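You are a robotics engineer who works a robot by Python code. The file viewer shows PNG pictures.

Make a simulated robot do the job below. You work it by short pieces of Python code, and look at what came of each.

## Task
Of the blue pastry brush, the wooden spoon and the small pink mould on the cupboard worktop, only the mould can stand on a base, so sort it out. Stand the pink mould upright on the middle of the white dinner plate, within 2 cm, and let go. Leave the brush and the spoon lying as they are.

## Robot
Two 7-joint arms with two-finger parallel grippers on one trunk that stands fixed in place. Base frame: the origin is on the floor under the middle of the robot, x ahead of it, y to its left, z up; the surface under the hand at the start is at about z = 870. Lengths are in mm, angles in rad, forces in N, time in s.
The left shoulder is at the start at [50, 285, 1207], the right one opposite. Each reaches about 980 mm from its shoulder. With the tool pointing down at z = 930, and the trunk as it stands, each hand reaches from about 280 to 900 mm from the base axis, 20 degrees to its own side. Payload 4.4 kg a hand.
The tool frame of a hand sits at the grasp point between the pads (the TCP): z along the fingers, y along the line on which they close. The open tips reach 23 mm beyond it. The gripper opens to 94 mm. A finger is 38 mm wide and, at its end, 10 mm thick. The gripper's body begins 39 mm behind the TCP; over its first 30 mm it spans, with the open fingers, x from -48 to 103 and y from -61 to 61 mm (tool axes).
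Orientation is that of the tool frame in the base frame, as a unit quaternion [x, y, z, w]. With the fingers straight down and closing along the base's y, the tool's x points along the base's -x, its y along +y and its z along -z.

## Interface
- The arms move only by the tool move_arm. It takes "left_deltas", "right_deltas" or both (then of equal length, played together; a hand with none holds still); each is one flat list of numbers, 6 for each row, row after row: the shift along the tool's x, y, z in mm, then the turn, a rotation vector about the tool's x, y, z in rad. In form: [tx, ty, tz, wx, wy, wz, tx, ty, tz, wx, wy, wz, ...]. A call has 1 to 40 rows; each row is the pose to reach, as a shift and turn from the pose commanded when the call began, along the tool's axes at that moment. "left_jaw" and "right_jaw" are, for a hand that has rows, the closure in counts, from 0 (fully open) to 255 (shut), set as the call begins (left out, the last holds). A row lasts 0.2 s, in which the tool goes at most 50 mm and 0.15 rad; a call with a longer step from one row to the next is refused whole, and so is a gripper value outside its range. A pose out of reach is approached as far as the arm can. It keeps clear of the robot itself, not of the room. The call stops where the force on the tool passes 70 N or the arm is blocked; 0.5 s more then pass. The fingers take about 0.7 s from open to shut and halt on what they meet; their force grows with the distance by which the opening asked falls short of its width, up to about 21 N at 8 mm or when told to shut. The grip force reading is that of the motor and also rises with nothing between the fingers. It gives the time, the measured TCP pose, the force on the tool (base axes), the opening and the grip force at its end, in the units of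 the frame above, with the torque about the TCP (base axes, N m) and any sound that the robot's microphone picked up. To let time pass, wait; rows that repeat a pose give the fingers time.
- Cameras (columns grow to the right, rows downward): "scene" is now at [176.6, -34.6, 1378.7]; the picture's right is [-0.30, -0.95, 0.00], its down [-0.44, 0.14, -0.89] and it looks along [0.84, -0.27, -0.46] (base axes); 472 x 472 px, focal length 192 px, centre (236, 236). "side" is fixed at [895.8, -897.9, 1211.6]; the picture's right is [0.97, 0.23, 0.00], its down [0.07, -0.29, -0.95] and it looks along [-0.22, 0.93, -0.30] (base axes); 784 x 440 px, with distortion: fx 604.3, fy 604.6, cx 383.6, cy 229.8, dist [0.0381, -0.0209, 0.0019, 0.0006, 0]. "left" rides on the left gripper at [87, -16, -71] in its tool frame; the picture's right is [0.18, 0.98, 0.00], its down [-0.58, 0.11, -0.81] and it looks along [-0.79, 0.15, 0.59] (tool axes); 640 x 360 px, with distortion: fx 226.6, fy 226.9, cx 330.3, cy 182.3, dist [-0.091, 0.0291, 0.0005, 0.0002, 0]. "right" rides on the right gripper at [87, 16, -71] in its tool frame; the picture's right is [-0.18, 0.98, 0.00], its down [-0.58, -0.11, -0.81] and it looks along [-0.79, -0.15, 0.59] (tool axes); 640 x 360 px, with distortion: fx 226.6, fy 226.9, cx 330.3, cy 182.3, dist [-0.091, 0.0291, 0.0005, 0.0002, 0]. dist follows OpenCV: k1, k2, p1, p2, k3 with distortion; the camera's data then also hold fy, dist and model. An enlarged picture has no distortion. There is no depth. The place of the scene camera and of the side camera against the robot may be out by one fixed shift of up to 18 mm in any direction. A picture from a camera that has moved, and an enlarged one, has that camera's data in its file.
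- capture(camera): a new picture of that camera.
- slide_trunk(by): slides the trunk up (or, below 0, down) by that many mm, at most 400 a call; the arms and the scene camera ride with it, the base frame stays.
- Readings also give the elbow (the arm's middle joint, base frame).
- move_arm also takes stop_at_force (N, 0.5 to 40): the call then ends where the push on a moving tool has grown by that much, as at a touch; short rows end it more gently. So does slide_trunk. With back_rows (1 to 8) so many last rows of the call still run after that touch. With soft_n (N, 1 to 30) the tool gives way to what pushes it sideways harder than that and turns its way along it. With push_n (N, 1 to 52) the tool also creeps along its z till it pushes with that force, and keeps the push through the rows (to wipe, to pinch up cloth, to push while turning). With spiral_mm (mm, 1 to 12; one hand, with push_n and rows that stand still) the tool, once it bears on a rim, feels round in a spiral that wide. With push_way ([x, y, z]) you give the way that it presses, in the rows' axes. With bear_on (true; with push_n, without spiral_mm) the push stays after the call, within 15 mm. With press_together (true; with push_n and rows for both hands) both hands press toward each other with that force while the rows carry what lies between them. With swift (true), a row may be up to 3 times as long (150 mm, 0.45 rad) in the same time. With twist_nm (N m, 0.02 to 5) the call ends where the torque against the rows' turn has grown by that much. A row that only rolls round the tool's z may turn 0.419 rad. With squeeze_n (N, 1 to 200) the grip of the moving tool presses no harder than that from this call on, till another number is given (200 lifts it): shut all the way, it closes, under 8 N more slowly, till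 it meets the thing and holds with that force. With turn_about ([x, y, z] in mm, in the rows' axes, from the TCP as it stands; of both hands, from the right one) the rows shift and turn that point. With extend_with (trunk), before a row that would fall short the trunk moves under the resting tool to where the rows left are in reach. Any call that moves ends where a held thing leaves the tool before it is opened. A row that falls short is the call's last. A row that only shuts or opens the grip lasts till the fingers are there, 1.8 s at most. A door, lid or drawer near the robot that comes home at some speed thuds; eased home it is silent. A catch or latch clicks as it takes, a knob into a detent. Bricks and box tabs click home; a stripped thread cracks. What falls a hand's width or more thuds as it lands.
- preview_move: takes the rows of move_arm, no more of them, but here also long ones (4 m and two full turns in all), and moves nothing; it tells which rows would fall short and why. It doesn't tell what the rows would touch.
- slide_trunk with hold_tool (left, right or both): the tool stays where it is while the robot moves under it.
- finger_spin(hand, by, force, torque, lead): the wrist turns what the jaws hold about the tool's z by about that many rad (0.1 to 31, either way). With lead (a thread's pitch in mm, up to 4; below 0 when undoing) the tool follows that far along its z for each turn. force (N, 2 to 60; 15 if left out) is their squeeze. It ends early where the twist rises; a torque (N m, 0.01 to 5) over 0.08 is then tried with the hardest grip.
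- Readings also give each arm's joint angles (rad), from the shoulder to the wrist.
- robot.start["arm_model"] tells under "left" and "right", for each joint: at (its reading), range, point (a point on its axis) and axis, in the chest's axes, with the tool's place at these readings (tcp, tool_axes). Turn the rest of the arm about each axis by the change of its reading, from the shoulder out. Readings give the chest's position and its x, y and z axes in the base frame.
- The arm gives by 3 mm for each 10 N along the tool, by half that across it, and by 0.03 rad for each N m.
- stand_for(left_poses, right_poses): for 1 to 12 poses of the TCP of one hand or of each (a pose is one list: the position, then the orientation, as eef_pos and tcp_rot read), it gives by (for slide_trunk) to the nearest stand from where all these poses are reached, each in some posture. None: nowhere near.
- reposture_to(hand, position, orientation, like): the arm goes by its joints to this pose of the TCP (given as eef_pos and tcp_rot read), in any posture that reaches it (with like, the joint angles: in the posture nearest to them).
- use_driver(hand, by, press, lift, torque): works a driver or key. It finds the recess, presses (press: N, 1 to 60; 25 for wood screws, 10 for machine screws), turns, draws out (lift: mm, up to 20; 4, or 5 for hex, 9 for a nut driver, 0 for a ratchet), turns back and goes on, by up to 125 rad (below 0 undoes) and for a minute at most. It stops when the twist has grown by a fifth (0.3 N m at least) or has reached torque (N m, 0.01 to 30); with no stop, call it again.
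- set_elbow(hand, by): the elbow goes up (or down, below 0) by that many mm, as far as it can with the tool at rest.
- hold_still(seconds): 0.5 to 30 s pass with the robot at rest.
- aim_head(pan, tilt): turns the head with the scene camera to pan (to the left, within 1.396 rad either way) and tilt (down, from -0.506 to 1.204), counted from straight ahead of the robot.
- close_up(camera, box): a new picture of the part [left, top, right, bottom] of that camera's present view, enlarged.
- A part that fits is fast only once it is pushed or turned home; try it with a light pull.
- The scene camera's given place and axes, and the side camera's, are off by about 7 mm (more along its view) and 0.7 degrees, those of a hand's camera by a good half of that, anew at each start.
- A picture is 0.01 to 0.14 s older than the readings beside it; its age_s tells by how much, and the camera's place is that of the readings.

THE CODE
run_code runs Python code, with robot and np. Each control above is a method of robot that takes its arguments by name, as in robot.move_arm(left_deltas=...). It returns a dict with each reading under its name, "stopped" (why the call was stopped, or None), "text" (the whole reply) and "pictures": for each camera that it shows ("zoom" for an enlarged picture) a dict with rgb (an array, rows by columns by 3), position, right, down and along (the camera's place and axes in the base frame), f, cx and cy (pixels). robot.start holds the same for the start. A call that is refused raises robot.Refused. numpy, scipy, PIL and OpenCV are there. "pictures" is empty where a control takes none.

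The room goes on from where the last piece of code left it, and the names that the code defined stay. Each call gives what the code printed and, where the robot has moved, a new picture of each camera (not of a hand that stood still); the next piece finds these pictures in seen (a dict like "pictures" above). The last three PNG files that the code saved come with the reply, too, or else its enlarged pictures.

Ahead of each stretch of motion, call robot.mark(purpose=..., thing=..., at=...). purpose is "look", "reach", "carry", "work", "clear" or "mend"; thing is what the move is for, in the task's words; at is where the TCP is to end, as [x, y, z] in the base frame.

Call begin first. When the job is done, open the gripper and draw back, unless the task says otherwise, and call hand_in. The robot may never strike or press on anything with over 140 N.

Request:
begin()

```text
The code runs in /workdir/runs/start0.
clock: 0.0
left_eef_pos: [594.8, 106.0, 1117.8]
left_tcp_rot: [0.001, 1.0, 0.0, 0.0]
left_ft_force: [-0.6, 0.8, -0.7]
left_ft_torque: [0.04, 0.03, -0.01]
left_gripper_width: 94.0
left_finger_force: 0.1
left_joint angles: [1.323, 0.407, -1.065, 1.674, 1.368, -1.99, 1.166]
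left_elbow: [433.1, 432.2, 1120.1]
right_eef_pos: [578.4, -406.6, 1151.3]
right_tcp_rot: [0.0, 1.0, 0.0, 0.0]
right_ft_force: [0.5, 0.2, -1.1]
right_ft_torque: [0.02, 0.03, 0.02]
right_gripper_width: 93.9
right_finger_force: 0.0
right_joint angles: [1.276, 0.984, -0.909, 1.761, -1.663, 2.004, -2.44]
right_elbow: [288.4, -626.2, 1146.3]
trunk travel left (down, up): [-287.0, 277.0]
chest position: [-0.1, -0.6, 1206.7]
chest axes: [[1.0, -0.0004, 0.0], [0.0004, 1.0, 0.0], [0.0, 0.0, 1.0]]
head pan, tilt: [-0.305, 0.482]
at 0 s; pictures: scene, right, left, side
```

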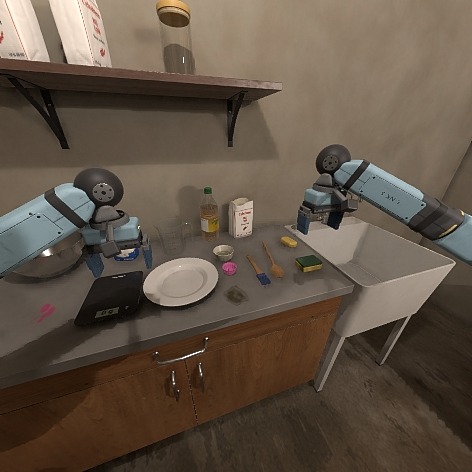

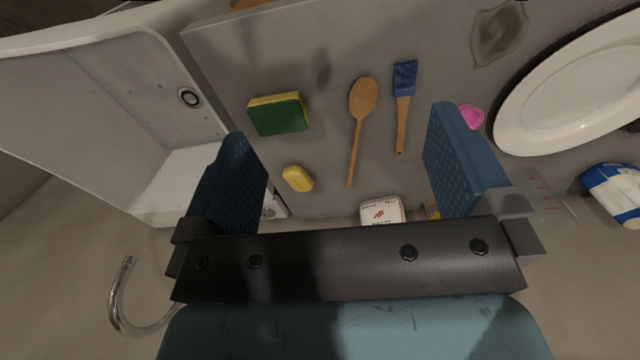

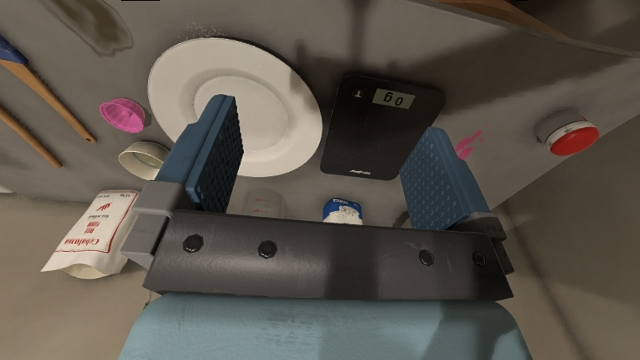

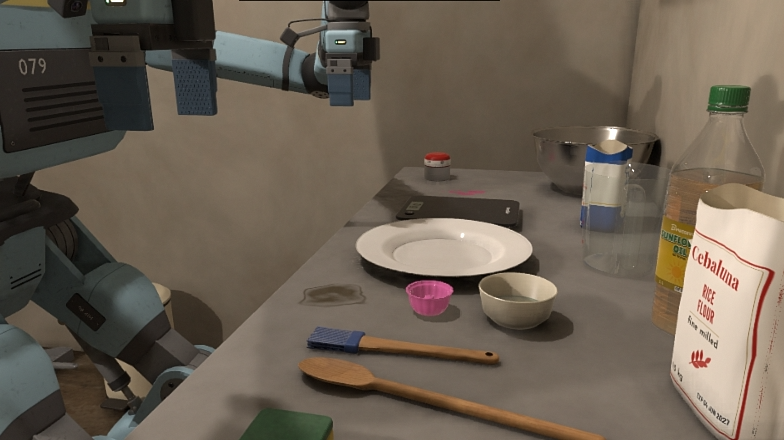

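```python
from PIL import Image
import cv2
S=robot.start
print(S.keys())
for k,p in S['pictures'].items():
    print(k,{a:(b if a!='rgb' else b.shape) for a,b in p.items()})
z1=robot.close_up(camera='side',box=[380,255,480,335])['pictures']
print(z1.keys())
z2=robot.close_up(camera='scene',box=[130,225,270,325])['pictures']
z3=robot.close_up(camera='left',box=[80,75,190,185])['pictures']
for z in (z1,z2,z3):
    print({a:(b if a!='rgb' else b.shape) for a,b in z['zoom'].items()})
```

```text
dict_keys(['stopped', 'text', 'clock', 'left_eef_pos', 'left_tcp_rot', 'left_ft_force', 'left_ft_torque', 'left_gripper_width', 'left_finger_force', 'left_joint angles', 'left_elbow', 'right_eef_pos', 'right_tcp_rot', 'right_ft_force', 'right_ft_torque', 'right_gripper_width', 'right_finger_force', 'right_joint angles', 'right_elbow', 'trunk travel left (down, up)', 'chest position', 'chest axes', 'head pan, tilt', 'pictures', 'arm_model'])
scene {'position': array([ 176.6,  -34.6, 1378.7]), 'right': array([-0.3015, -0.9535,  0.    ]), 'down': array([-0.4419,  0.1398, -0.8861]), 'along': array([ 0.8449, -0.2672, -0.4635]), 'f': 192.3, 'cx': 236.0, 'cy': 236.0, 'age_s': 0.016, 'rgb': (472, 472, 3)}
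right {'position': array([ 491.1, -390.1, 1224.2]), 'right': array([ 1.852e-01,  9.827e-01, -8.000e-04]), 'down': array([ 0.5814, -0.1088,  0.8063]), 'along': array([ 0.7923, -0.1498, -0.5914]), 'f': 226.6, 'cx': 330.3, 'cy': 182.3, 'fy': 226.9, 'dist': array([-0.091 ,  0.0291,  0.0005,  0.0002,  0.    ]), 'model': 'radial', 'age_s': 0.037, 'rgb': (360, 640, 3)}
left {'position': array([ 508.3,   89.6, 1189.4]), 'right': array([-1.840e-01,  9.829e-01,  9.000e-04]), 'down': array([0.5803, 0.1078, 0.8072]), 'along': array([ 0.7933,  0.149 , -0.5902]), 'f': 226.6, 'cx': 330.3, 'cy': 182.3, 'fy': 226.9, 'dist': array([-0.091 ,  0.0291,  0.0005,  0.0002,  0.    ]), 'model': 'radial', 'age_s': 0.022, 'rgb': (360, 640, 3)}
side {'position': array([ 895.8, -897.9, 1211.6]), 'right': array([0.972 , 0.2348, 0.    ]), 'down': array([ 0.071 , -0.2938, -0.9532]), 'along': array([-0.2238,  0.9266, -0.3022]), 'f': 604.3, 'cx': 383.6, 'cy': 229.8, 'fy': 604.6, 'dist': array([ 0.0381, -0.0209,  0.0019,  0.0006,  0.    ]), 'model': 'radial', 'age_s': 0.021, 'rgb': (440, 784, 3)}
dict_keys(['zoom'])
{'position': array([ 895.8, -897.9, 1211.6]), 'right': array([0.972 , 0.2348, 0.    ]), 'down': array([ 0.071 , -0.2938, -0.9532]), 'along': array([-0.2238,  0.9266, -0.3022]), 'f': 3357.3, 'cx': 134.5, 'cy': -139.6, 'age_s': 0.021, 'rgb': (443, 784, 3)}
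{'position': array([ 176.6,  -34.6, 1378.7]), 'right': array([-0.3015, -0.9535,  0.    ]), 'down': array([-0.4419,  0.1398, -0.8861]), 'along': array([ 0.8449, -0.2672, -0.4635]), 'f': 648.3, 'cx': 357.4, 'cy': 104.5, 'age_s': 0.016, 'rgb': (472, 472, 3)}
{'position': array([ 508.3,   89.6, 1189.4]), 'right': array([-1.840e-01,  9.829e-01,  9.000e-04]), 'down': array([0.5803, 0.1078, 0.8072]), 'along': array([ 0.7933,  0.149 , -0.5902]), 'f': 685.9, 'cx': 947.7, 'cy': 350.1, 'age_s': 0.022, 'rgb': (358, 640, 3)}
at 0 s; pictures: 002_zoom.png, 003_zoom.png, 004_zoom.png
```

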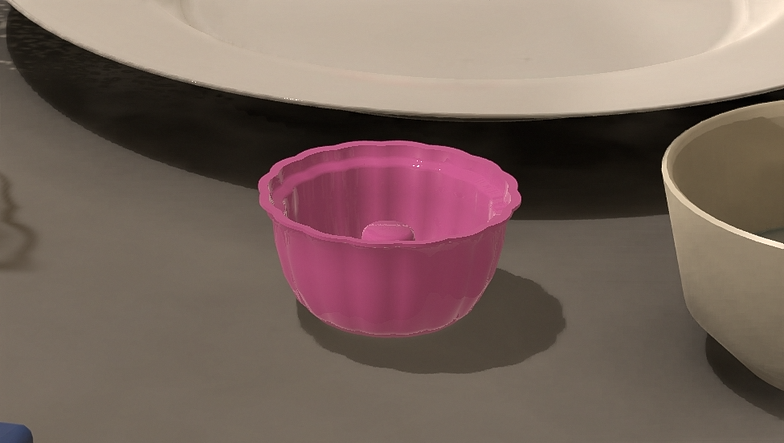

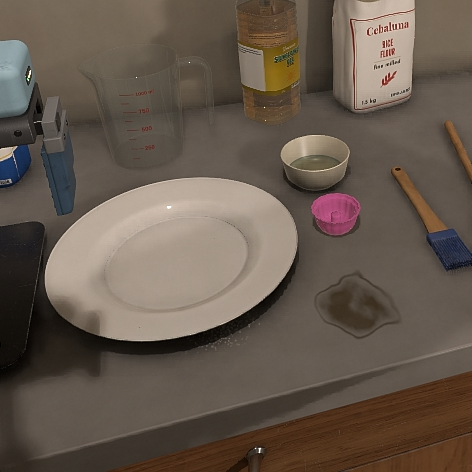

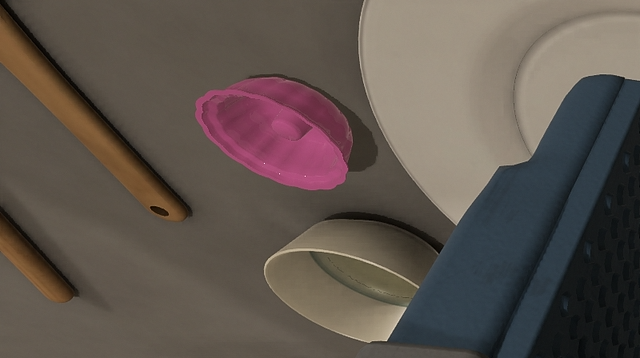

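```python
from scipy.optimize import least_squares
from scipy.spatial.transform import Rotation as R
def ray(p,u,v):
    if 'dist' in p and p['dist'] is not None:
        K=np.array([[p['f'],0,p['cx']],[0,p.get('fy',p['f']),p['cy']],[0,0,1.]])
        x,y=cv2.undistortPoints(np.array([[[u,v]]],float),K,np.array(p['dist'],float))[0,0]
    else:
        x=(u-p['cx'])/p['f']; y=(v-p['cy'])/p['f']
    d=x*np.array(p['right'])+y*np.array(p['down'])+np.array(p['along'])
    return np.array(p['position']),d/np.linalg.norm(d)
def proj(p,X):
    X=np.atleast_2d(X)-np.array(p['position'])
    c=np.stack([X@np.array(p['right']),X@np.array(p['down']),X@np.array(p['along'])],1)
    K=np.array([[p['f'],0,p['cx']],[0,p.get('fy',p['f']),p['cy']],[0,0,1.]])
    d=np.array(p['dist'],float) if p.get('dist') is not None else np.zeros(5)
    return cv2.projectPoints(c,np.zeros(3),np.zeros(3),K,d)[0][:,0]
def tri(rs):
    A=np.zeros((3,3));b=np.zeros(3)
    for o,d in rs:
        M=np.eye(3)-np.outer(d,d);A+=M;b+=M@o
    X=np.linalg.solve(A,b)
    return X,[round(float(np.linalg.norm(np.cross(X-o,d))),1) for o,d in rs]
def onz(p,u,v,z):
    o,d=ray(p,u,v);return o+d*(z-o[2])/d[2]
print(tri([ray(z1['zoom'],390,192),ray(z2['zoom'],336,208),ray(z3['zoom'],271,140)]))
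print(tri([ray(z1['zoom'],390,192),ray(z2['zoom'],336,208)]))
print(tri([ray(z1['zoom'],390,192),ray(z3['zoom'],271,140)]))
print(tri([ray(z2['zoom'],336,208),ray(z3['zoom'],271,140)]))
z4=robot.close_up(camera='side',box=[340,200,580,340])['pictures']
z5=robot.close_up(camera='right',box=[430,0,640,170])['pictures']
z6=robot.close_up(camera='left',box=[80,20,340,195])['pictures']
```

```text
(array([ 783.75151455, -199.93399349,  907.51207566]), [3.5, 2.3, 5.5])
(array([ 786.51528337, -200.19800041,  908.9883974 ]), [0.6, 0.6])
(array([ 782.90594877, -199.16094006,  906.44144507]), [4.4, 4.4])
(array([ 777.41920397, -197.62016827,  911.06785517]), [3.5, 3.5])
at 0 s; pictures: 005_zoom.png, 006_zoom.png, 007_zoom.png
```

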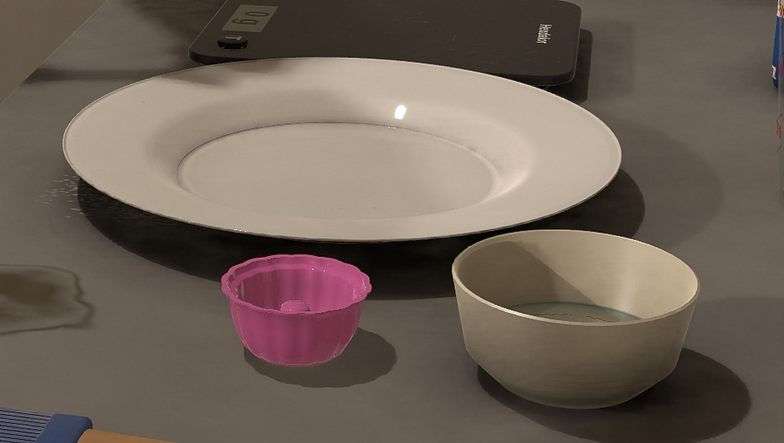

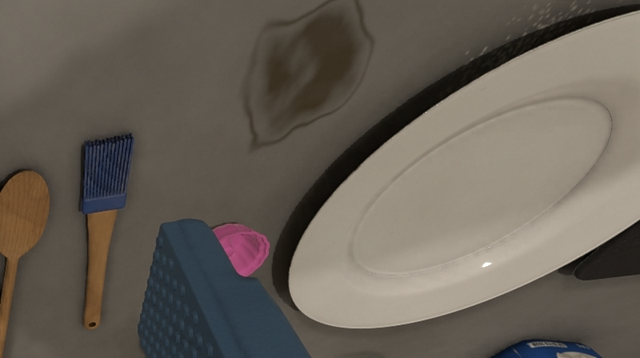

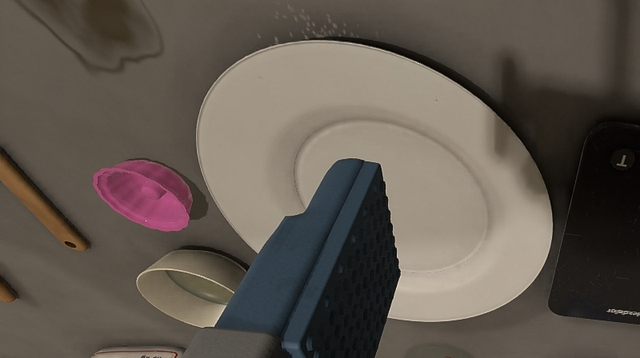

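```python
def fitc(obs,x0,fixz=None):
    def res(x):
        out=[]
        z=x[2] if fixz is None else fixz
        t=np.linspace(0,2*np.pi,1440)
        P=np.stack([x[0]+x[3]*np.cos(t),x[1]+x[3]*np.sin(t),z+0*t],1)
        for p,pts in obs:
            uv=proj(p,P)
            sc=np.linalg.norm(np.array(p['position'])-x[:3])/p['f']
            for q in pts:
                i=np.argmin(np.linalg.norm(uv-q,axis=1))
                tt=uv[(i+1)%1439]-uv[(i-1)%1439];tt/=np.linalg.norm(tt)
                out.append(sc*(tt[0]*(q[1]-uv[i,1])-tt[1]*(q[0]-uv[i,0])))
        return np.array(out)
    r=least_squares(res,x0,diff_step=1e-4,x_scale=1.)
    return np.round(r.x,1),round(float(np.sqrt(np.mean(r.fun**2))),2)
plate_obs=[(z4['zoom'],[(63,143),(622,155),(330,57),(350,241),(100,99),(125,203),(560,207),(550,94),(200,227),(200,66)]),
 (z2['zoom'],[(45,277),(298,238),(200,177),(140,341),(100,205),(250,310),(270,196),(70,322)]),
 (z6['zoom'],[(196,138),(552,228),(315,40),(430,321),(220,75),(450,75),(520,290),(520,145),(225,225)]),
 (z5['zoom'],[(289,280),(355,327),(450,311),(540,279),(400,132),(500,68),(600,25),(320,212)])]
print('plate all',fitc(plate_obs,[760,-20,895,130]))
for i,o in enumerate(plate_obs):
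    print(i,fitc([o],[760,-20,895,130],fixz=897))
well_obs=[(z4['zoom'],[(178,172),(498,178),(330,123),(240,132),(440,137)]),
 (z2['zoom'],[(105,270),(249,256),(185,216),(165,310)]),
 (z6['zoom'],[(295,170),(488,215),(365,120),(430,270)]),
 (z5['zoom'],[(352,252),(611,122),(570,97),(395,274),(450,140),(540,218)])]
print('well',fitc(well_obs,[760,-20,880,75]))
m_obs=[(z1['zoom'],[(259,189),(521,198),(390,141),(400,247),(300,153),(480,157),(300,232),(480,231)]),
 (z2['zoom'],[(311,208),(360,207),(336,193),(336,223)]),
 (z3['zoom'],[(195,105),(347,175),(215,90),(315,189),(230,154),(270,178),(270,98),(318,127)])]
print('mould',fitc(m_obs,[783,-199,908,30]))
for i,o in enumerate(m_obs):
    print(i,fitc([o],[783,-199,908,30],fixz=907))
b_obs=[(z4['zoom'],[(452,270),(699,286),(560,229),(590,326)]),
 (z2['zoom'],[(280,155),(350,152),(315,135),(315,173)]),
 (z3['zoom'],[(264,270),(305,249),(380,265),(330,326)])]
print('bowl',fitc(b_obs,[870,-185,915,50]))
# mould base
for z in (868,870,873,876): print(z,fitc([(z1['zoom'],[(385,336),(340,329),(430,332),(314,316),(462,316)])],[783,-199,z,18],fixz=z))
# brush hole, surface height
print('hole',tri([ray(z3['zoom'],159,210),ray(z5['zoom'],92,324),ray(z2['zoom'],398,170),ray(S['pictures']['side'],488,355)]))
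print('stain',tri([ray(z6['zoom'],162,52),ray(z5['zoom'],356,0)]))
```

```text
plate all (array([770.9, -12.2, 906.2, 134. ]), 3.54)
0 (array([ 771.8,   19.3, 1211.6,  139.9]), 1.19)
1 (array([ 787.1,  -13.1, 1378.7,  136.7]), 0.62)
2 (array([ 773.2,  -13.7, 1189.4,  136.5]), 1.72)
3 (array([ 778.6,   -4.5, 1224.2,  134.9]), 1.04)
well (array([773. , -12.4, 886.2,  77.8]), 3.06)
mould (array([ 781.3, -198.2,  906.7,   30.2]), 2.98)
0 (array([ 785.8, -194.3, 1211.6,   30. ]), 0.33)
1 (array([ 789.2, -200.7, 1378.6,   29.6]), 0.12)
2 (array([ 778. , -196.9, 1189.4,   29.4]), 0.3)
bowl (array([ 891. , -200.5,  920.5,   47.7]), 2.89)
868 (array([ 895.8, -897.9, 1211.5,  721.2]), 0.0)
870 (array([ 895.8, -897.9, 1211.5,  717.8]), 0.0)
873 (array([ 783.4, -180.2, 1211.9,   19.2]), 0.02)
876 (array([ 784.4, -186.6, 1213.8,   19.1]), 0.02)
hole (array([ 865.81306934, -310.68261066,  887.81719014]), [3.2, 2.5, 2.5, 2.9])
stain (array([ 647.23372814, -148.88724149,  867.16760016]), [28.4, 28.4])
at 0 s; pictures: none, as the robot has not moved
```

```python
for j in S['arm_model']['right'] if isinstance(S['arm_model']['right'],list) else [S['arm_model']['right']]: print(j)
R0=R.from_quat([0,1,0,0])
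def Rdown(close_deg): return R.from_euler('z',close_deg-90,degrees=True)*R0
def rows_to(p0,r0,poses):
    out=[]
    for p,r in poses:
        out+=list(r0.inv().apply(np.array(p)-p0))+list((r0.inv()*r).as_rotvec())
    return [float(x) for x in out]
M=np.array([782,-198.]);PL=np.array([773,-12.]);B=np.array([891,-200.])
for a in (25,30,35,40,45,50,90,135,140,145,150,155):
    d=np.array([np.cos(np.radians(a)),np.sin(np.radians(a))]);t=np.array([-d[1],d[0]])
    pts=np.array([M+s*d*r+t*w for s in(-1,1) for r in (37,49) for w in np.linspace(-19,19,9)])
    print(a,round(np.linalg.norm(pts-PL,axis=1).min()-135,1),round(np.linalg.norm(pts-B,axis=1).min()-48,1))
p0=np.array(S['right_eef_pos']);r0=R.from_quat(S['right_tcp_rot'])
for a in (37,146):
    r=Rdown(a)
    pv=robot.preview_move(right_deltas=rows_to(p0,r0,[([782,-198,990],r),([782,-198,910],r),([782,-198,970],r),([773,-12,970],r),([773,-12,915],r),([773,-12,1000],r),([680,-150,1080],r)]))
    print(a,pv['text'])
```

```text
{'at': [1.27531, 0.98471, -0.90862, 1.76034, -1.66278, 2.00434, -2.43997], 'range': [[-1.15192, 2.96706], [-0.40143, 2.56563], [-2.56563, 2.56563], [0.03491, 2.51327], [-2.86234, 2.86234], [-2.00713, 2.00713], [-3.00197, 3.00197]], 'point': [[50.0, -209.4, 0.0], [50.0, -285.0, 0.0], [116.7, -390.0, -20.3], [288.4, -626.2, -59.7], [390.6, -566.0, -7.6], [579.2, -406.8, 106.7], [579.2, -406.7, 51.7]], 'axis': [[0.0, -1.0, 0.0], [-0.2911, 0.0, -0.9567], [0.5291, -0.8331, -0.161], [-0.2604, -0.34, 0.9036], [0.6934, 0.5854, 0.4201], [-0.6451, 0.7641, 0.0001], [0.0, 0.0001, -1.0]], 'slides': [False, False, False, False, False, False, False], 'tcp': [579.2, -406.7, -55.3], 'tool_axes': [[-1.0, 0.0004, 0.0], [0.0004, 1.0, 0.0001], [0.0, 0.0001, -1.0]]}
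25 19.9 8.8
30 16.0 9.9
35 12.4 11.8
40 9.1 14.2
45 6.2 17.2
50 3.7 20.6
90 2.0 48.6
135 3.5 15.9
140 5.9 13.1
145 8.8 10.9
150 12.0 9.4
155 15.6 8.6
37 every row is in reach
146 right hand would fall short: row 1, 2, 3, 4, 5, 6, 7 (row 1: joint 7 at its end (1 is at the shoulder); short by 132.0 mm and 0.384 rad; another posture of the arm reaches the last pose; with extend_with the robot looks for a place from which the rows are in reach)
at 0 s; pictures: scene, side
```

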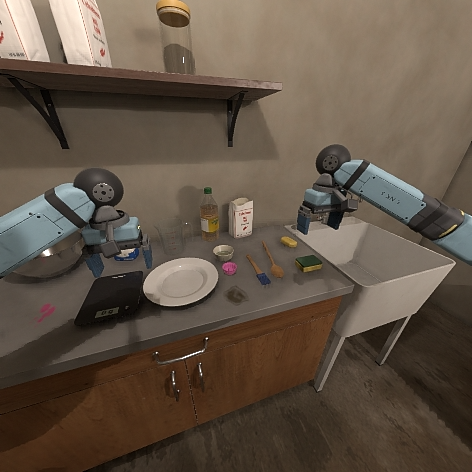

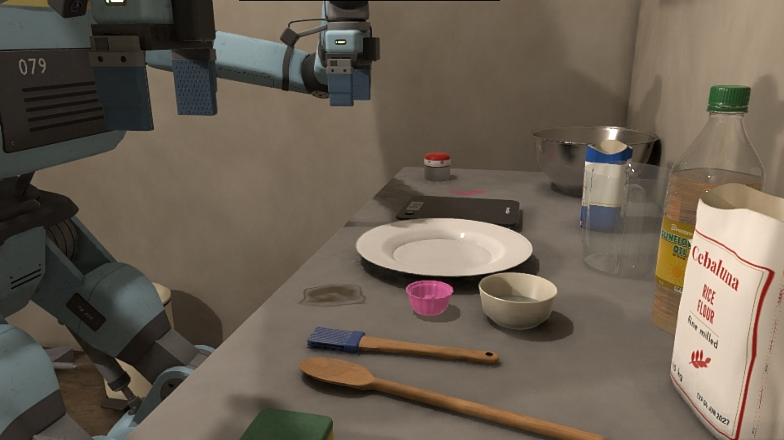

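```python
cur={'p':p0.copy(),'r':r0}
def ease(t): return 0.5-0.5*np.cos(np.pi*t)
def bez(P,s):
    P=[np.array(q,float) for q in P]
    while len(P)>1: P=[a*(1-s)+b*s for a,b in zip(P[:-1],P[1:])]
    return P[0]
def plan(ctrl,r1,n):
    p,r=cur['p'],cur['r']; rv=(r1*r.inv()).as_rotvec()
    return [(bez([p]+list(ctrl),ease(i/n)),R.from_rotvec(rv*ease(i/n))*r) for i in range(1,n+1)]
def go(poses,**kw):
    o=robot.move_arm(right_deltas=rows_to(cur['p'],cur['r'],poses),**kw)
    if o['stopped']:
        cur['p']=np.array(o['right_eef_pos']);cur['r']=R.from_quat(o['right_tcp_rot'])
    else:
        cur['p']=np.array(poses[-1][0],float);cur['r']=poses[-1][1]
    print('stopped',o['stopped']);print('\n'.join(l for l in o['text'].split('\n') if not l.startswith(('left','chest a','head'))))
    return o
RG=Rdown(37)
robot.mark(purpose='reach',thing='small pink mould',at=[782,-198,970])
o=go(plan([[760,-220,1070],[782,-198,970]],RG,14),right_jaw=50)
```

```text
stopped None
clock: 3.2
right_eef_pos: [782.2, -197.8, 970.5]
right_tcp_rot: [0.446, 0.895, 0.0, -0.003]
right_ft_force: [0.1, 0.9, 0.9]
right_ft_torque: [0.01, 0.0, 0.01]
right_gripper_width: 76.0
right_finger_force: 0.1
right_joint angles: [1.361, 0.351, -1.337, 0.983, -1.82, 1.595, -1.609]
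right_elbow: [444.4, -409.6, 1128.0]
right joints allow a turn about the tool's z of: [4.712, -1.396]
trunk travel left (down, up): [-287.0, 277.0]
chest position: [-0.0, -0.6, 1206.5]
at 3 s; pictures: scene, right, side
```

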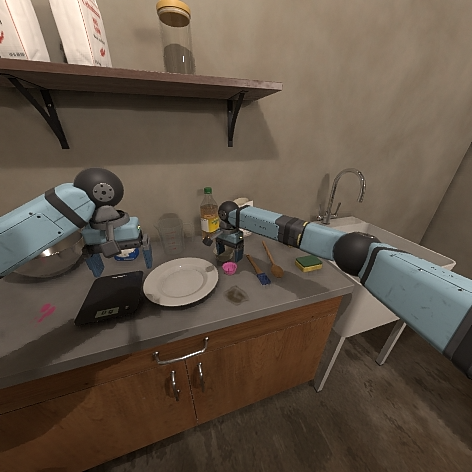

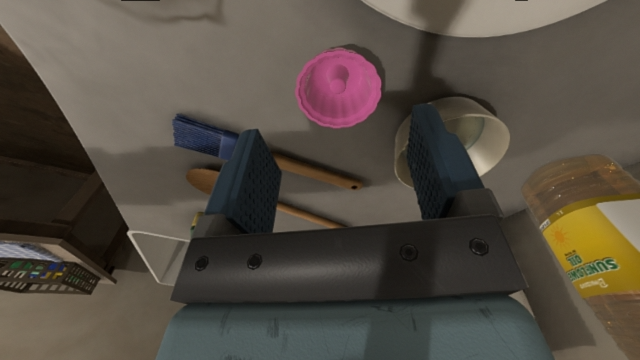

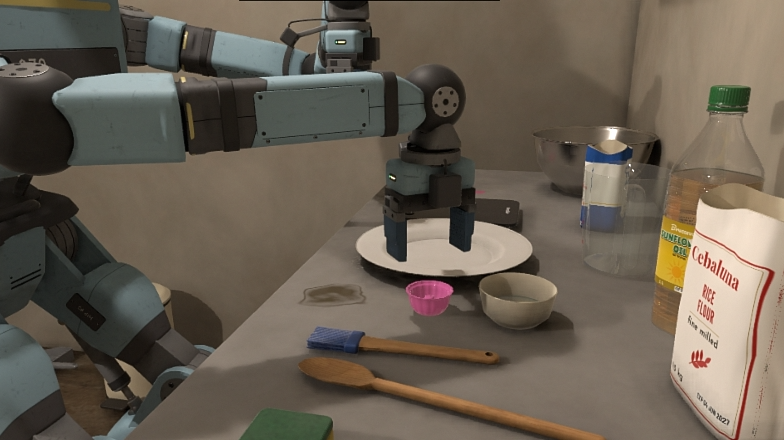

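```python
h1=seen['right']
z7=robot.close_up(camera='right',box=[220,10,460,150])['pictures']['zoom']
z8=robot.close_up(camera='side',box=[360,215,520,325])['pictures']['zoom']
z9=robot.close_up(camera='scene',box=[195,220,270,295])['pictures']['zoom']
pe=np.array(o['right_eef_pos']);re=R.from_quat(o['right_tcp_rot'])
for nm,z in (('hand',z7),('side',z8),('scene',z9)):
    print(nm,{a:(b if a!='rgb' else b.shape) for a,b in z.items()})
    for sy in(-1,1):
        print(sy,np.round(proj(z,pe+re.apply([[x,sy*y,23] for y in (38,48) for x in(-19,19)])),1).tolist())
    print('mould',proj(z,[782,-198,907.]))
```

```text
hand {'position': array([ 744.6, -119.3, 1042.2]), 'right': array([ 0.8963,  0.4435, -0.0027]), 'down': array([ 0.2654, -0.5315,  0.8044]), 'along': array([ 0.3553, -0.7217, -0.594 ]), 'f': 535.9, 'cx': 295.0, 'cy': 434.8, 'age_s': 0.034, 'rgb': (358, 640, 3)}
-1 [[168.2, 400.8], [103.1, 290.9], [134.0, 405.1], [61.0, 297.7]]
1 [[452.8, 364.8], [462.1, 232.8], [493.9, 359.6], [515.2, 224.2]]
mould [[291.37688454 231.69305547]]
side {'position': array([ 895.8, -897.9, 1211.6]), 'right': array([0.972 , 0.2348, 0.    ]), 'down': array([ 0.071 , -0.2938, -0.9532]), 'along': array([-0.2238,  0.9266, -0.3022]), 'f': 2440.0, 'cx': 164.8, 'cy': 59.8, 'age_s': 0.018, 'rgb': (443, 784, 3)}
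-1 [[254.4, 221.1], [201.7, 179.4], [223.8, 225.9], [172.1, 183.8]]
1 [[477.2, 185.9], [417.1, 147.2], [505.3, 181.4], [444.2, 143.1]]
mould [[335.91758551 303.89463193]]
scene {'position': array([ 176.7,  -34.5, 1378.4]), 'right': array([-0.3011, -0.9536,  0.    ]), 'down': array([-0.4421,  0.1396, -0.8861]), 'along': array([ 0.8449, -0.2668, -0.4636]), 'f': 1210.2, 'cx': 258.0, 'cy': 100.7, 'age_s': 0.014, 'rgb': (472, 472, 3)}
-1 [[282.8, 253.3], [246.8, 282.9], [296.2, 258.7], [260.5, 288.7]]
1 [[186.5, 214.6], [148.9, 241.3], [174.6, 209.8], [136.7, 236.1]]
mould [[216.78986871 299.81820985]]
at 3 s; pictures: 013_zoom.png, 014_zoom.png, 015_zoom.png
```

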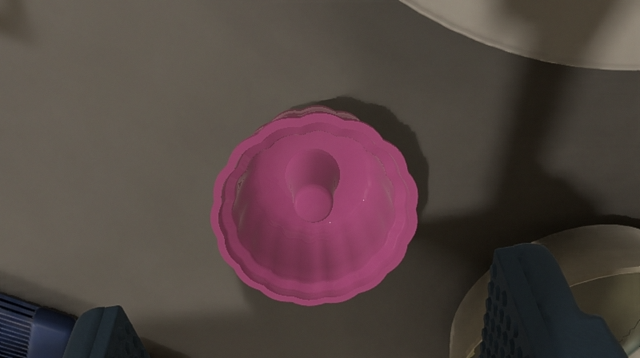

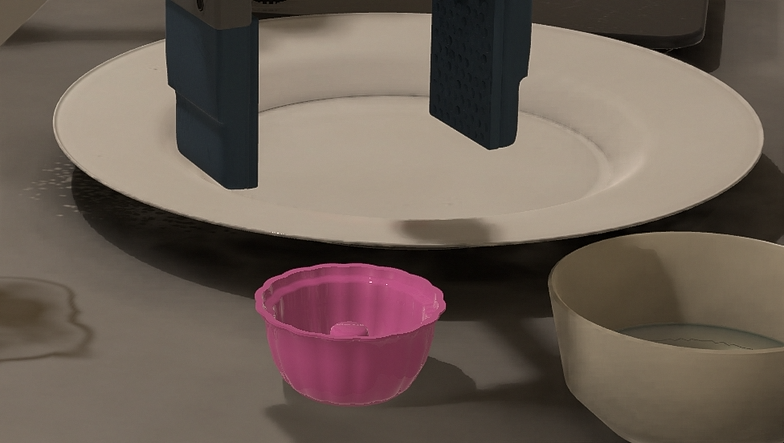

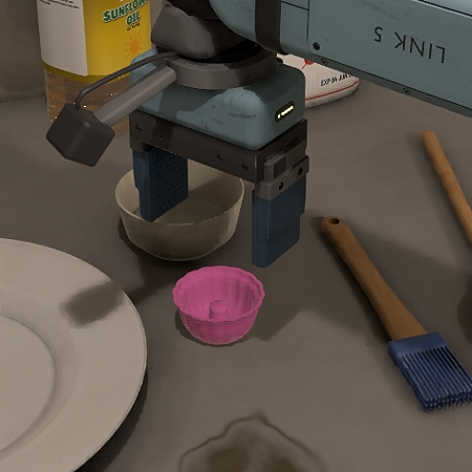

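```python
pL=np.array(S['left_eef_pos']);rL=R.from_quat(S['left_tcp_rot'])
def adj(p,d):
    A=np.stack([p['right'],p['down'],p['along']],1)
    q=dict(p);q['position']=np.array(p['position'])+A@d[:3]
    A2=A@R.from_rotvec(d[3:]*1e-3).as_matrix()
    q['right'],q['down'],q['along']=A2.T
    return q
tt_=np.linspace(0,2*np.pi,720,endpoint=False)
def cres(p,c,pts):
    P=np.stack([c[0]+c[3]*np.cos(tt_),c[1]+c[3]*np.sin(tt_),c[2]+0*tt_],1)
    uv=proj(p,P);out=[]
    sc=abs((c[:3]-p['position'])@p['along'])/p['f']
    for q in pts:
        i=np.argmin(np.linalg.norm(uv-q,axis=1))
        t=uv[(i+1)%720]-uv[i-1];t/=np.linalg.norm(t)
        out.append(sc*(t[0]*(q[1]-uv[i,1])-t[1]*(q[0]-uv[i,0])))
    return out
cams=['side','scene','left','right']
CO=[('plate',c,*ob) for c,ob in zip(cams,plate_obs)]+[('well',c,*ob) for c,ob in zip(cams,well_obs)]+[('mould',c,*ob) for c,ob in zip(cams,m_obs)]+[('bowl',c,*ob) for c,ob in zip(cams,b_obs)]
CO+=[('mould','right',z7,[(211,215),(418,200),(315,112),(310,305),(240,146),(390,143),(240,277),(385,278)]),
     ('plate','right',z7,[(400,0),(470,38),(540,60),(620,69)]),
     ('bowl','right',z7,[(449,345),(462,298),(560,232),(620,224)])]
tip=lambda x,y:pe+re.apply([x,y,23])
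PO=[('side',z8,tip(-19,-44),(242,189)),('side',z8,tip(-19,44),(503,148)),('side',z8,tip(19,40),(430,114)),('side',z8,tip(19,-48),(177,149)),
    ('scene',z9,tip(19,-44),(258,266)),('scene',z9,tip(19,44),(146,220)),('scene',z9,tip(-19,-48),(299,240)),('scene',z9,tip(-19,40),(188,197)),
    ('right',z7,tip(19,-44),(101,307)),('right',z7,tip(19,44),(518,244))]
objs=['plate','well','mould','bowl']
def unpack(x):
    return {c:x[6*i:6*i+6] for i,c in enumerate(cams)},{n:x[24+4*i:28+4*i] for i,n in enumerate(objs)},x[40:43]
def camfix(c,p,D,sh):
    q=adj(p,D[c])
    if c in('side','scene'): q['position']=q['position']+sh
    return q
def res(x):
    D,O,sh=unpack(x);out=[]
    for c in cams:
        s=1 if c in('side','scene') else .6
        out+=list(D[c][:3]/(np.array([4,4,6])*s))+list(D[c][3:]/(8*s))
    out+=list(sh/9)
    for n,c,p,pts in CO: out+=list(np.array(cres(camfix(c,p,D,sh),O[n],pts))/(0.6 if n=='mould' else 1.2))
    for c,p,X,uv in PO:
        q=camfix(c,p,D,sh);sc=((X-q['position'])@q['along'])/q['f']
        out+=list((proj(q,X)[0]-uv)*sc/1.0)
    return np.array(out)
x0=np.r_[np.zeros(24),773,-12,895,135,773,-12,877,77,782,-198,898,30,891,-200,912,48,0,0,0]
def jac(x):
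    f=res(x);return np.stack([(res(x+0.05*e)-f)/0.05 for e in np.eye(len(x))],1)
sol=least_squares(res,x0,jac=jac,max_nfev=20)
D,O,sh=unpack(sol.x)
sd=np.sqrt(np.diag(np.linalg.inv(sol.jac.T@sol.jac)))
print({k:np.round(v,1) for k,v in D.items()},sh.round(1));print({k:np.round(v,1) for k,v in O.items()});print(sd[24:40].round(1),np.sqrt(np.mean(sol.fun**2)))
qs=camfix('side',z1['zoom'],D,sh)
m=O['mould']
r=least_squares(lambda x:cres(qs,np.array([m[0],m[1],x[0],x[1]]),[(385,336),(340,329),(430,332),(314,316),(462,316)]),[870,19],diff_step=1e-4);print('base',r.x)
```

```text
{'side': array([ 1.5,  1.8,  7.3, -1.9, -2.7,  7.2]), 'scene': array([ 2.9, -0.2, -1.5, -4.5, -5.8, -2.1]), 'left': array([-0.5, -0.1,  5.9,  6. ,  6.3,  5.8]), 'right': array([-3.5, -0.8, -1.9,  6.6, -3.2, -3.7])} [-1.4  1.8 -8.5]
{'plate': array([772.5,  -9.4, 894.7, 134.3]), 'well': array([772.9,  -9. , 875.8,  78.2]), 'mould': array([ 783.8, -196.8,  897.1,   29.8]), 'bowl': array([ 886.6, -193.7,  911. ,   48.4])}
[0.8 0.9 0.7 0.5 1.  1.  1.  0.4 0.5 0.5 0.5 0.2 0.9 0.8 0.8 0.5] 1.2618891307558429
base [870.0260691   18.43793235]
at 3 s; pictures: none, as the robot has not moved
```

```python
RG=Rdown(44)
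G=[783.8,-196.8,903]
robot.mark(purpose='reach',thing='small pink mould',at=G)
o=go(plan([[783.8,-196.8,940],G],RG,7),right_jaw=62)
f=np.array(o['right_ft_force'])
if not o['stopped'] and np.linalg.norm(f)<4:
    o=go([(cur['p'],cur['r'])],right_jaw=255,squeeze_n=6)
za=robot.close_up(camera='side',box=[370,240,510,335])['pictures']['zoom']
zb=robot.close_up(camera='scene',box=[195,225,270,300])['pictures']['zoom']
```

```text
stopped None
clock: 5.1
right_eef_pos: [783.7, -196.5, 904.0]
right_tcp_rot: [0.393, 0.919, 0.0, 0.0]
right_ft_force: [-0.2, -0.5, 0.6]
right_ft_torque: [0.0, 0.0, -0.01]
right_gripper_width: 70.9
right_finger_force: 0.0
right_joint angles: [1.295, 0.323, -1.374, 0.922, -1.845, 1.497, -1.752]
right_elbow: [439.0, -401.4, 1102.1]
right joints allow a turn about the tool's z of: [4.887, -1.222]
trunk travel left (down, up): [-287.0, 277.0]
chest position: [-0.1, -0.6, 1206.5]
stopped None
clock: 6.6
right_eef_pos: [783.7, -196.6, 903.9]
right_tcp_rot: [0.393, 0.919, 0.0, 0.0]
right_ft_force: [0.4, 0.6, -1.5]
right_mean force: [0.0, -0.07, -0.17]
right_ft_torque: [0.01, 0.03, 0.0]
right_gripper_width: 55.9
right_finger_force: 5.5
right_joint angles: [1.293, 0.323, -1.374, 0.922, -1.845, 1.496, -1.752]
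right_elbow: [439.0, -401.4, 1102.1]
right joints allow a turn about the tool's z of: [4.887, -1.222]
trunk travel left (down, up): [-287.0, 277.0]
chest position: [-0.1, -0.6, 1206.5]
at 7 s; pictures: scene, right, side, 018_zoom.png, 019_zoom.png
```

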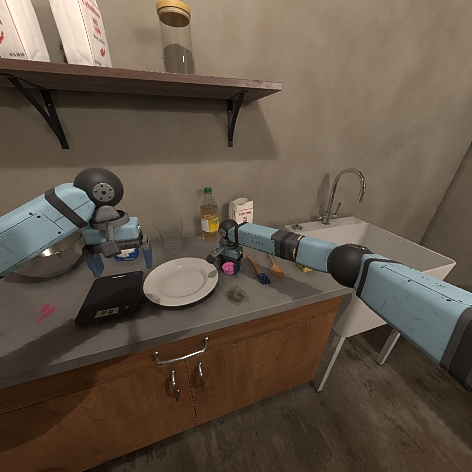

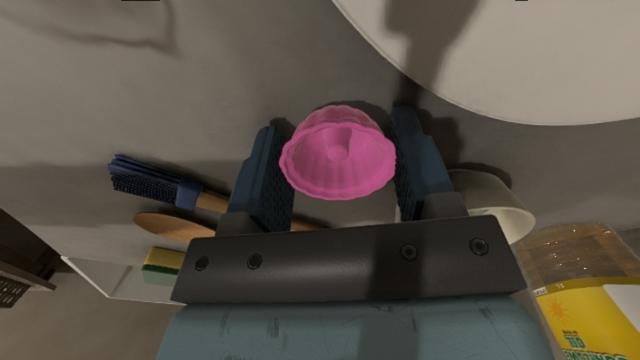

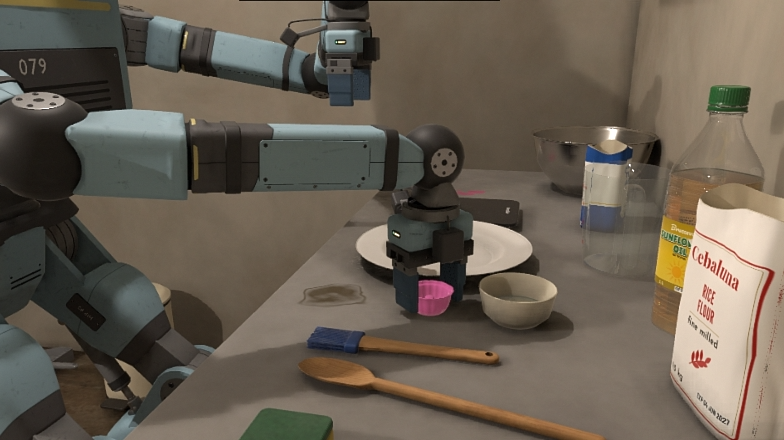

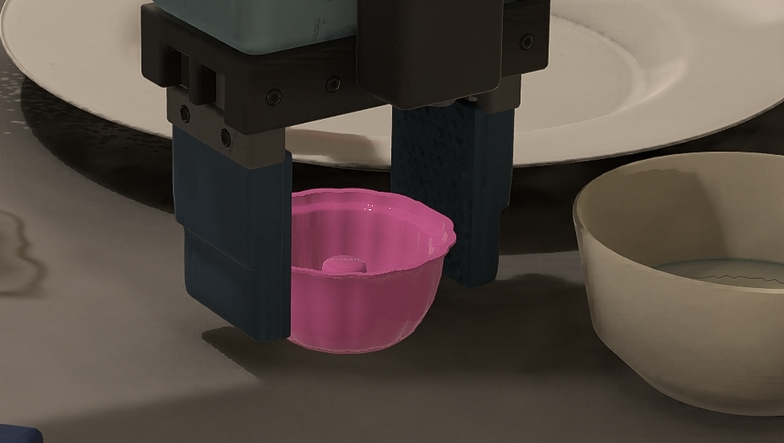

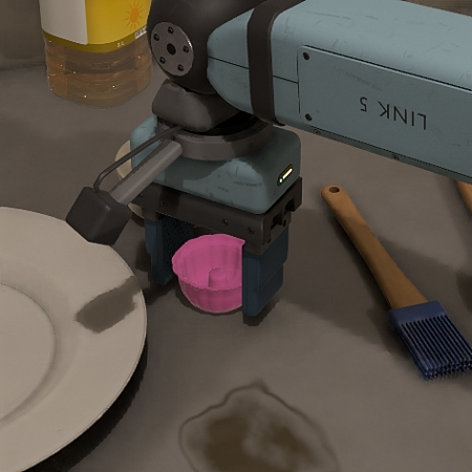

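```python
h2=seen['right']
robot.mark(purpose='carry',thing='small pink mould',at=[772.6,-9.2,909])
o=go(plan([[783.8,-196.8,990],[772.6,-9.2,990],[772.6,-9.2,921]],RG,13))
za=robot.close_up(camera='side',box=[345,180,545,295])['pictures']['zoom']
zb=robot.close_up(camera='scene',box=[135,225,230,320])['pictures']['zoom']
```

```text
stopped None
clock: 9.7
right_eef_pos: [773.4, -10.4, 920.7]
right_tcp_rot: [0.393, 0.919, 0.0, 0.0]
right_ft_force: [-0.5, 0.1, -1.0]
right_ft_torque: [0.0, -0.02, -0.02]
right_gripper_width: 55.9
right_finger_force: 6.0
right_joint angles: [1.344, -0.021, -1.41, 0.7, -1.843, 1.503, -1.623]
right_elbow: [460.7, -255.5, 1115.7]
right joints allow a turn about the tool's z of: [4.712, -1.396]
trunk travel left (down, up): [-287.0, 277.0]
chest position: [-0.1, -0.6, 1206.5]
at 10 s; pictures: scene, right, side, 022_zoom.png, 023_zoom.png
```

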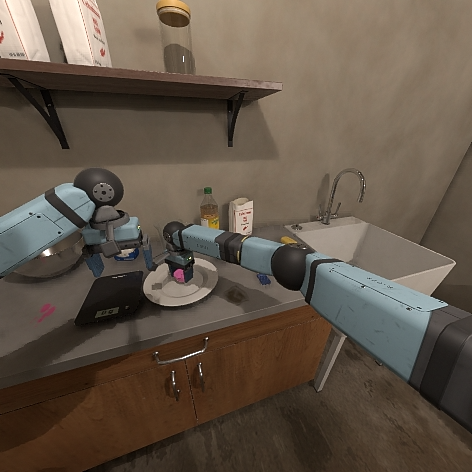

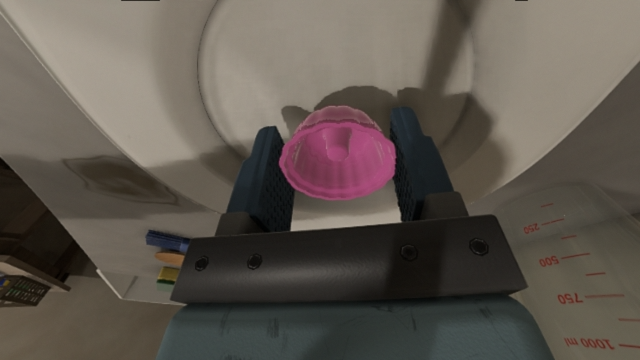

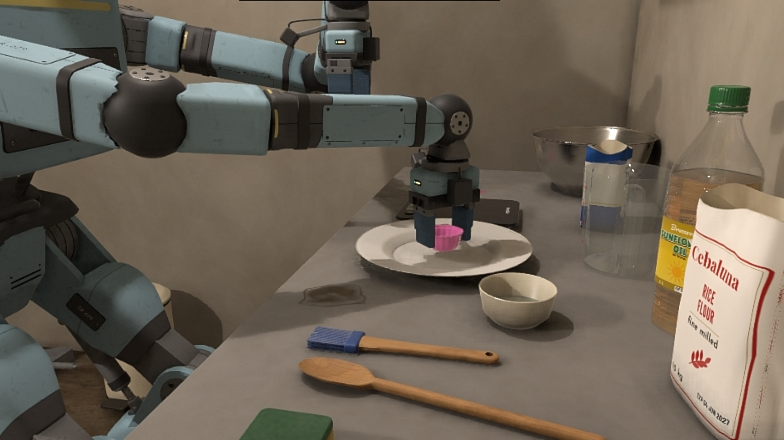

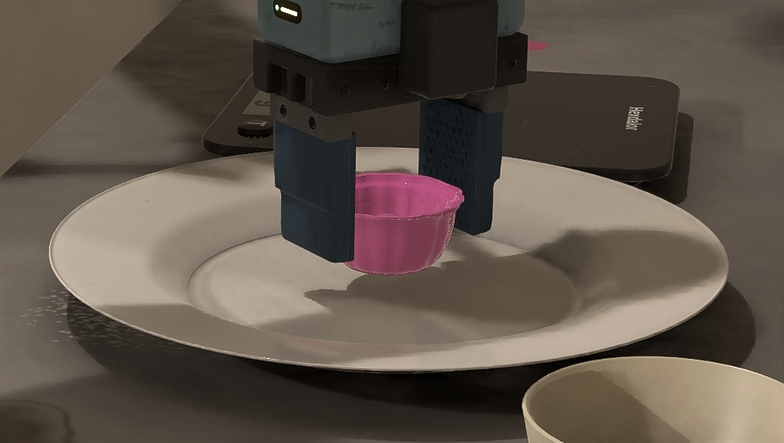

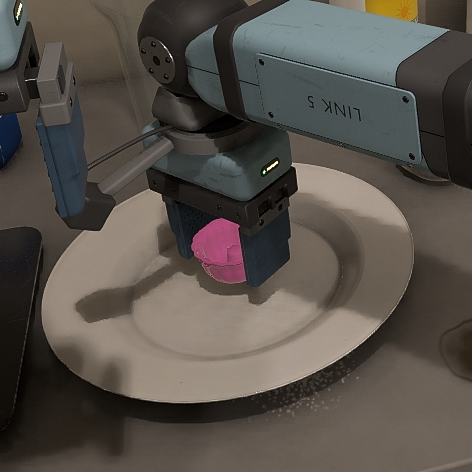

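```python
q=camfix('right',seen['right'],D,sh)
r=least_squares(lambda x:cres(q,np.array([x[0],x[1],x[2],78.2]),[(197,75),(213,123),(214,6),(473,60),(458,122),(240,155)]),[773,-9.5,876],diff_step=1e-3);print('well by hand cam',r.x,r.fun)
o=go([([772.6,-9.2,z],RG) for z in (918,915,913,911.5,910,908.8,907.6,906.4,905.2,904)],stop_at_force=2)
za=robot.close_up(camera='side',box=[345,180,545,295])['pictures']['zoom']
```

```text
well by hand cam [770.17399229  -6.64503176 879.00134806] [ 0.55727127 -0.17710742 -0.16677524 -0.19886094  0.34940379 -0.41566424]
stopped stopped in row 8 (right hand): the force on the tool changed by as much as was asked; the commanded pose now lies on the row's line, as far along as the tool got
clock: 11.8
right_eef_pos: [773.6, -9.3, 909.6]
right_tcp_rot: [0.393, 0.919, 0.0, 0.0]
right_ft_force: [-0.2, 1.3, 0.1]
right_ft_torque: [0.05, 0.0, 0.01]
right_gripper_width: 55.9
right_finger_force: 5.6
right_joint angles: [1.332, -0.031, -1.415, 0.679, -1.847, 1.485, -1.63]
right_elbow: [459.7, -253.5, 1108.0]
right joints allow a turn about the tool's z of: [4.712, -1.222]
trunk travel left (down, up): [-287.0, 277.0]
chest position: [-0.2, -0.6, 1206.5]
stopped in row 8 (right hand): the force on the tool changed by as much as was asked; the commanded pose now lies on the row's line, as far along as the tool got
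at 12 s; pictures: scene, right, side, 026_zoom.png
```

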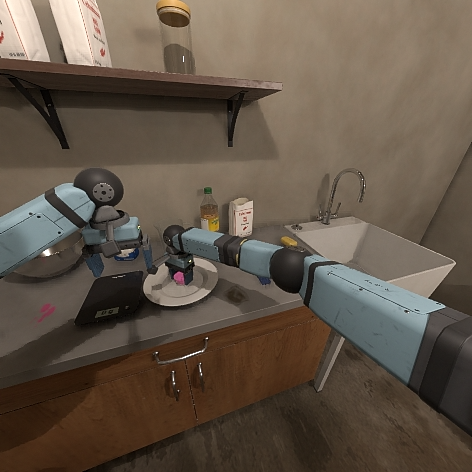

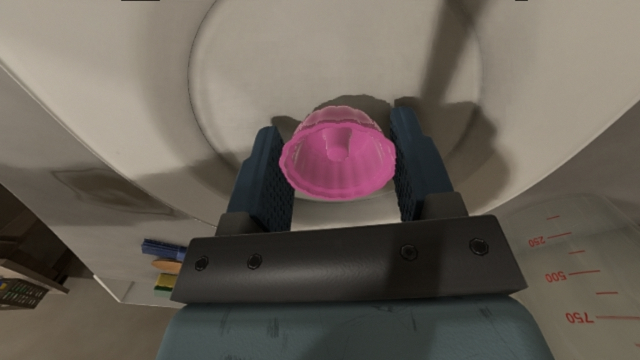

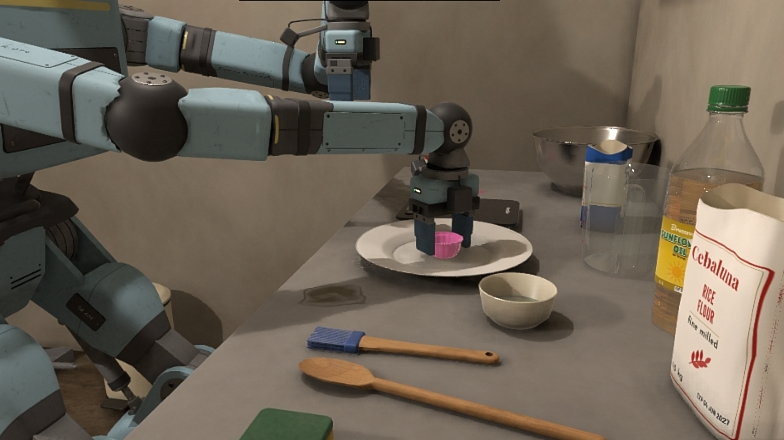

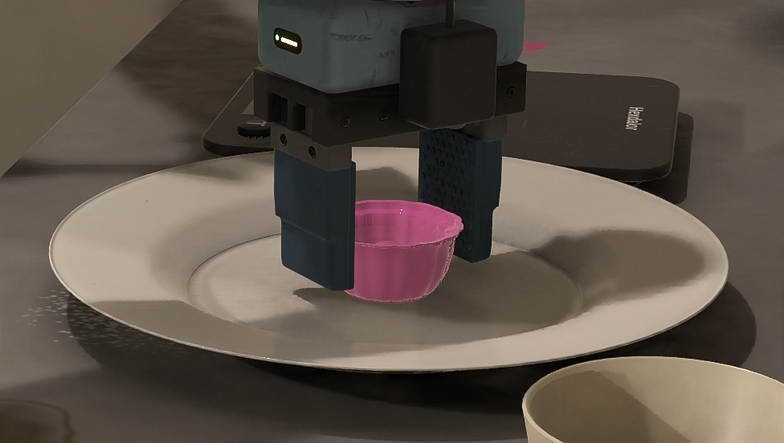

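```python
E=[700,-140,1050]
robot.mark(purpose='clear',thing='small pink mould',at=E)
o=go([(cur['p'],cur['r'])],right_jaw=25)
if o['right_gripper_width']>75:
    p=cur['p']
    o=go(plan([[p[0],p[1],1000],[765,-30,1040],E],RG,10))
za=robot.close_up(camera='side',box=[345,180,545,295])['pictures']['zoom']
zb=robot.close_up(camera='scene',box=[135,235,230,330])['pictures']['zoom']
zc=robot.close_up(camera='scene',box=[130,225,270,325])['pictures']['zoom']
```

```text
stopped None
clock: 12.6
right_eef_pos: [773.6, -9.3, 909.6]
right_tcp_rot: [0.393, 0.919, 0.0, 0.0]
right_ft_force: [0.1, 0.2, 0.1]
right_mean force: [0.3, -0.05, 0.0]
right_ft_torque: [-0.02, 0.02, 0.01]
right_gripper_width: 84.9
right_finger_force: 0.0
right_joint angles: [1.332, -0.031, -1.415, 0.681, -1.847, 1.485, -1.63]
right_elbow: [459.7, -253.5, 1108.0]
right joints allow a turn about the tool's z of: [4.712, -1.222]
trunk travel left (down, up): [-287.0, 277.0]
chest position: [-0.1, -0.6, 1206.5]
stopped None
clock: 15.1
right_eef_pos: [700.6, -141.3, 1049.4]
right_tcp_rot: [0.39, 0.921, 0.0, 0.003]
right_ft_force: [0.3, 0.7, -0.7]
right_ft_torque: [0.02, -0.03, -0.02]
right_gripper_width: 84.9
right_finger_force: 0.2
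right_joint angles: [1.436, 0.424, -1.344, 1.349, -1.733, 1.709, -1.443]
right_elbow: [438.5, -438.6, 1160.6]
right joints allow a turn about the tool's z of: [4.538, -1.571]
trunk travel left (down, up): [-287.0, 277.0]
chest position: [-0.1, -0.6, 1206.5]
at 15 s; pictures: scene, right, side, 030_zoom.png, 031_zoom.png, 032_zoom.png
```

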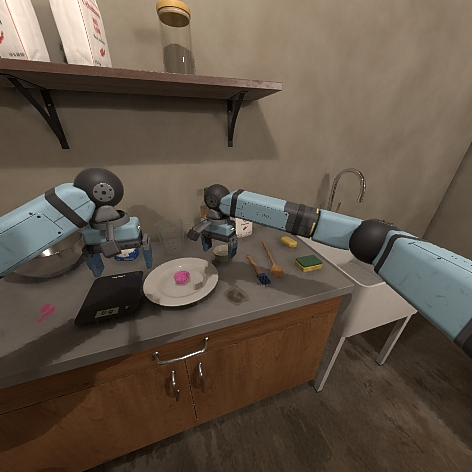

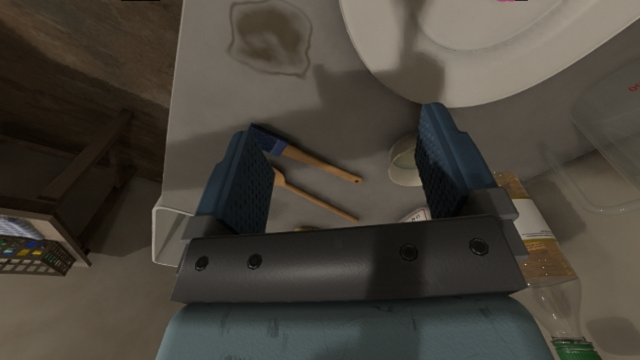

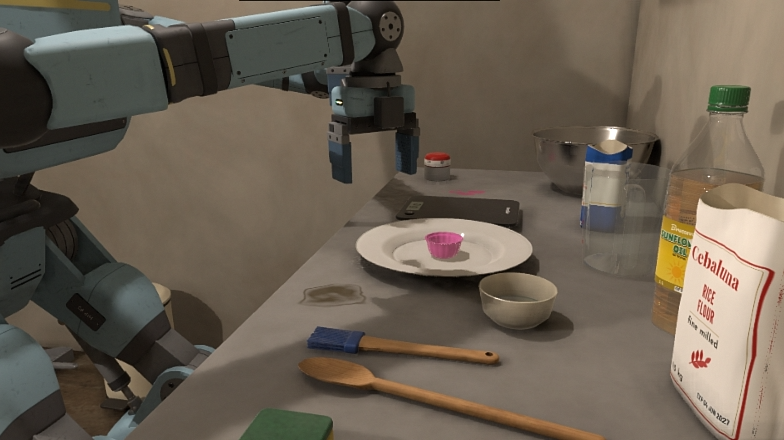

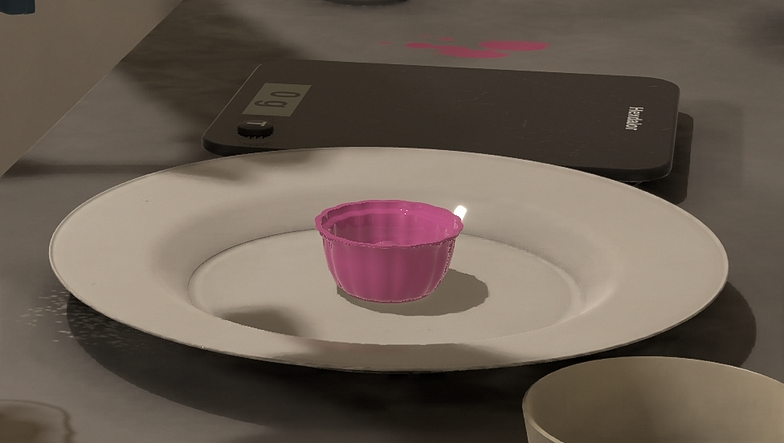

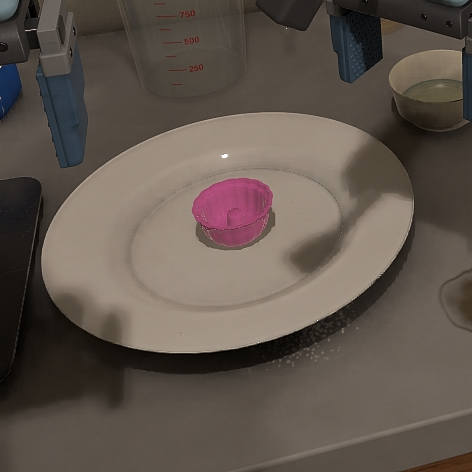

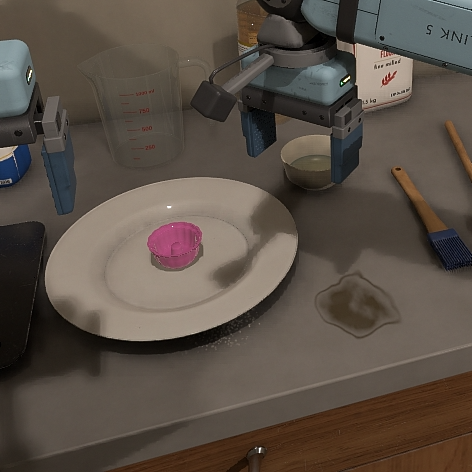

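```python
X,e=tri([ray(camfix('side',za,D,sh),389,222),ray(camfix('scene',zb,D,sh),233,203)])
print(X,e,'offset mm',np.linalg.norm(X[:2]-O['plate'][:2]))
```

```text
[774.33001012  -8.53705785 903.29238739] [0.6, 0.6] offset mm 2.0235003533530325
at 15 s; pictures: none, as the robot has not moved
```

Request:
hand_in()

```text
Handed in.
```

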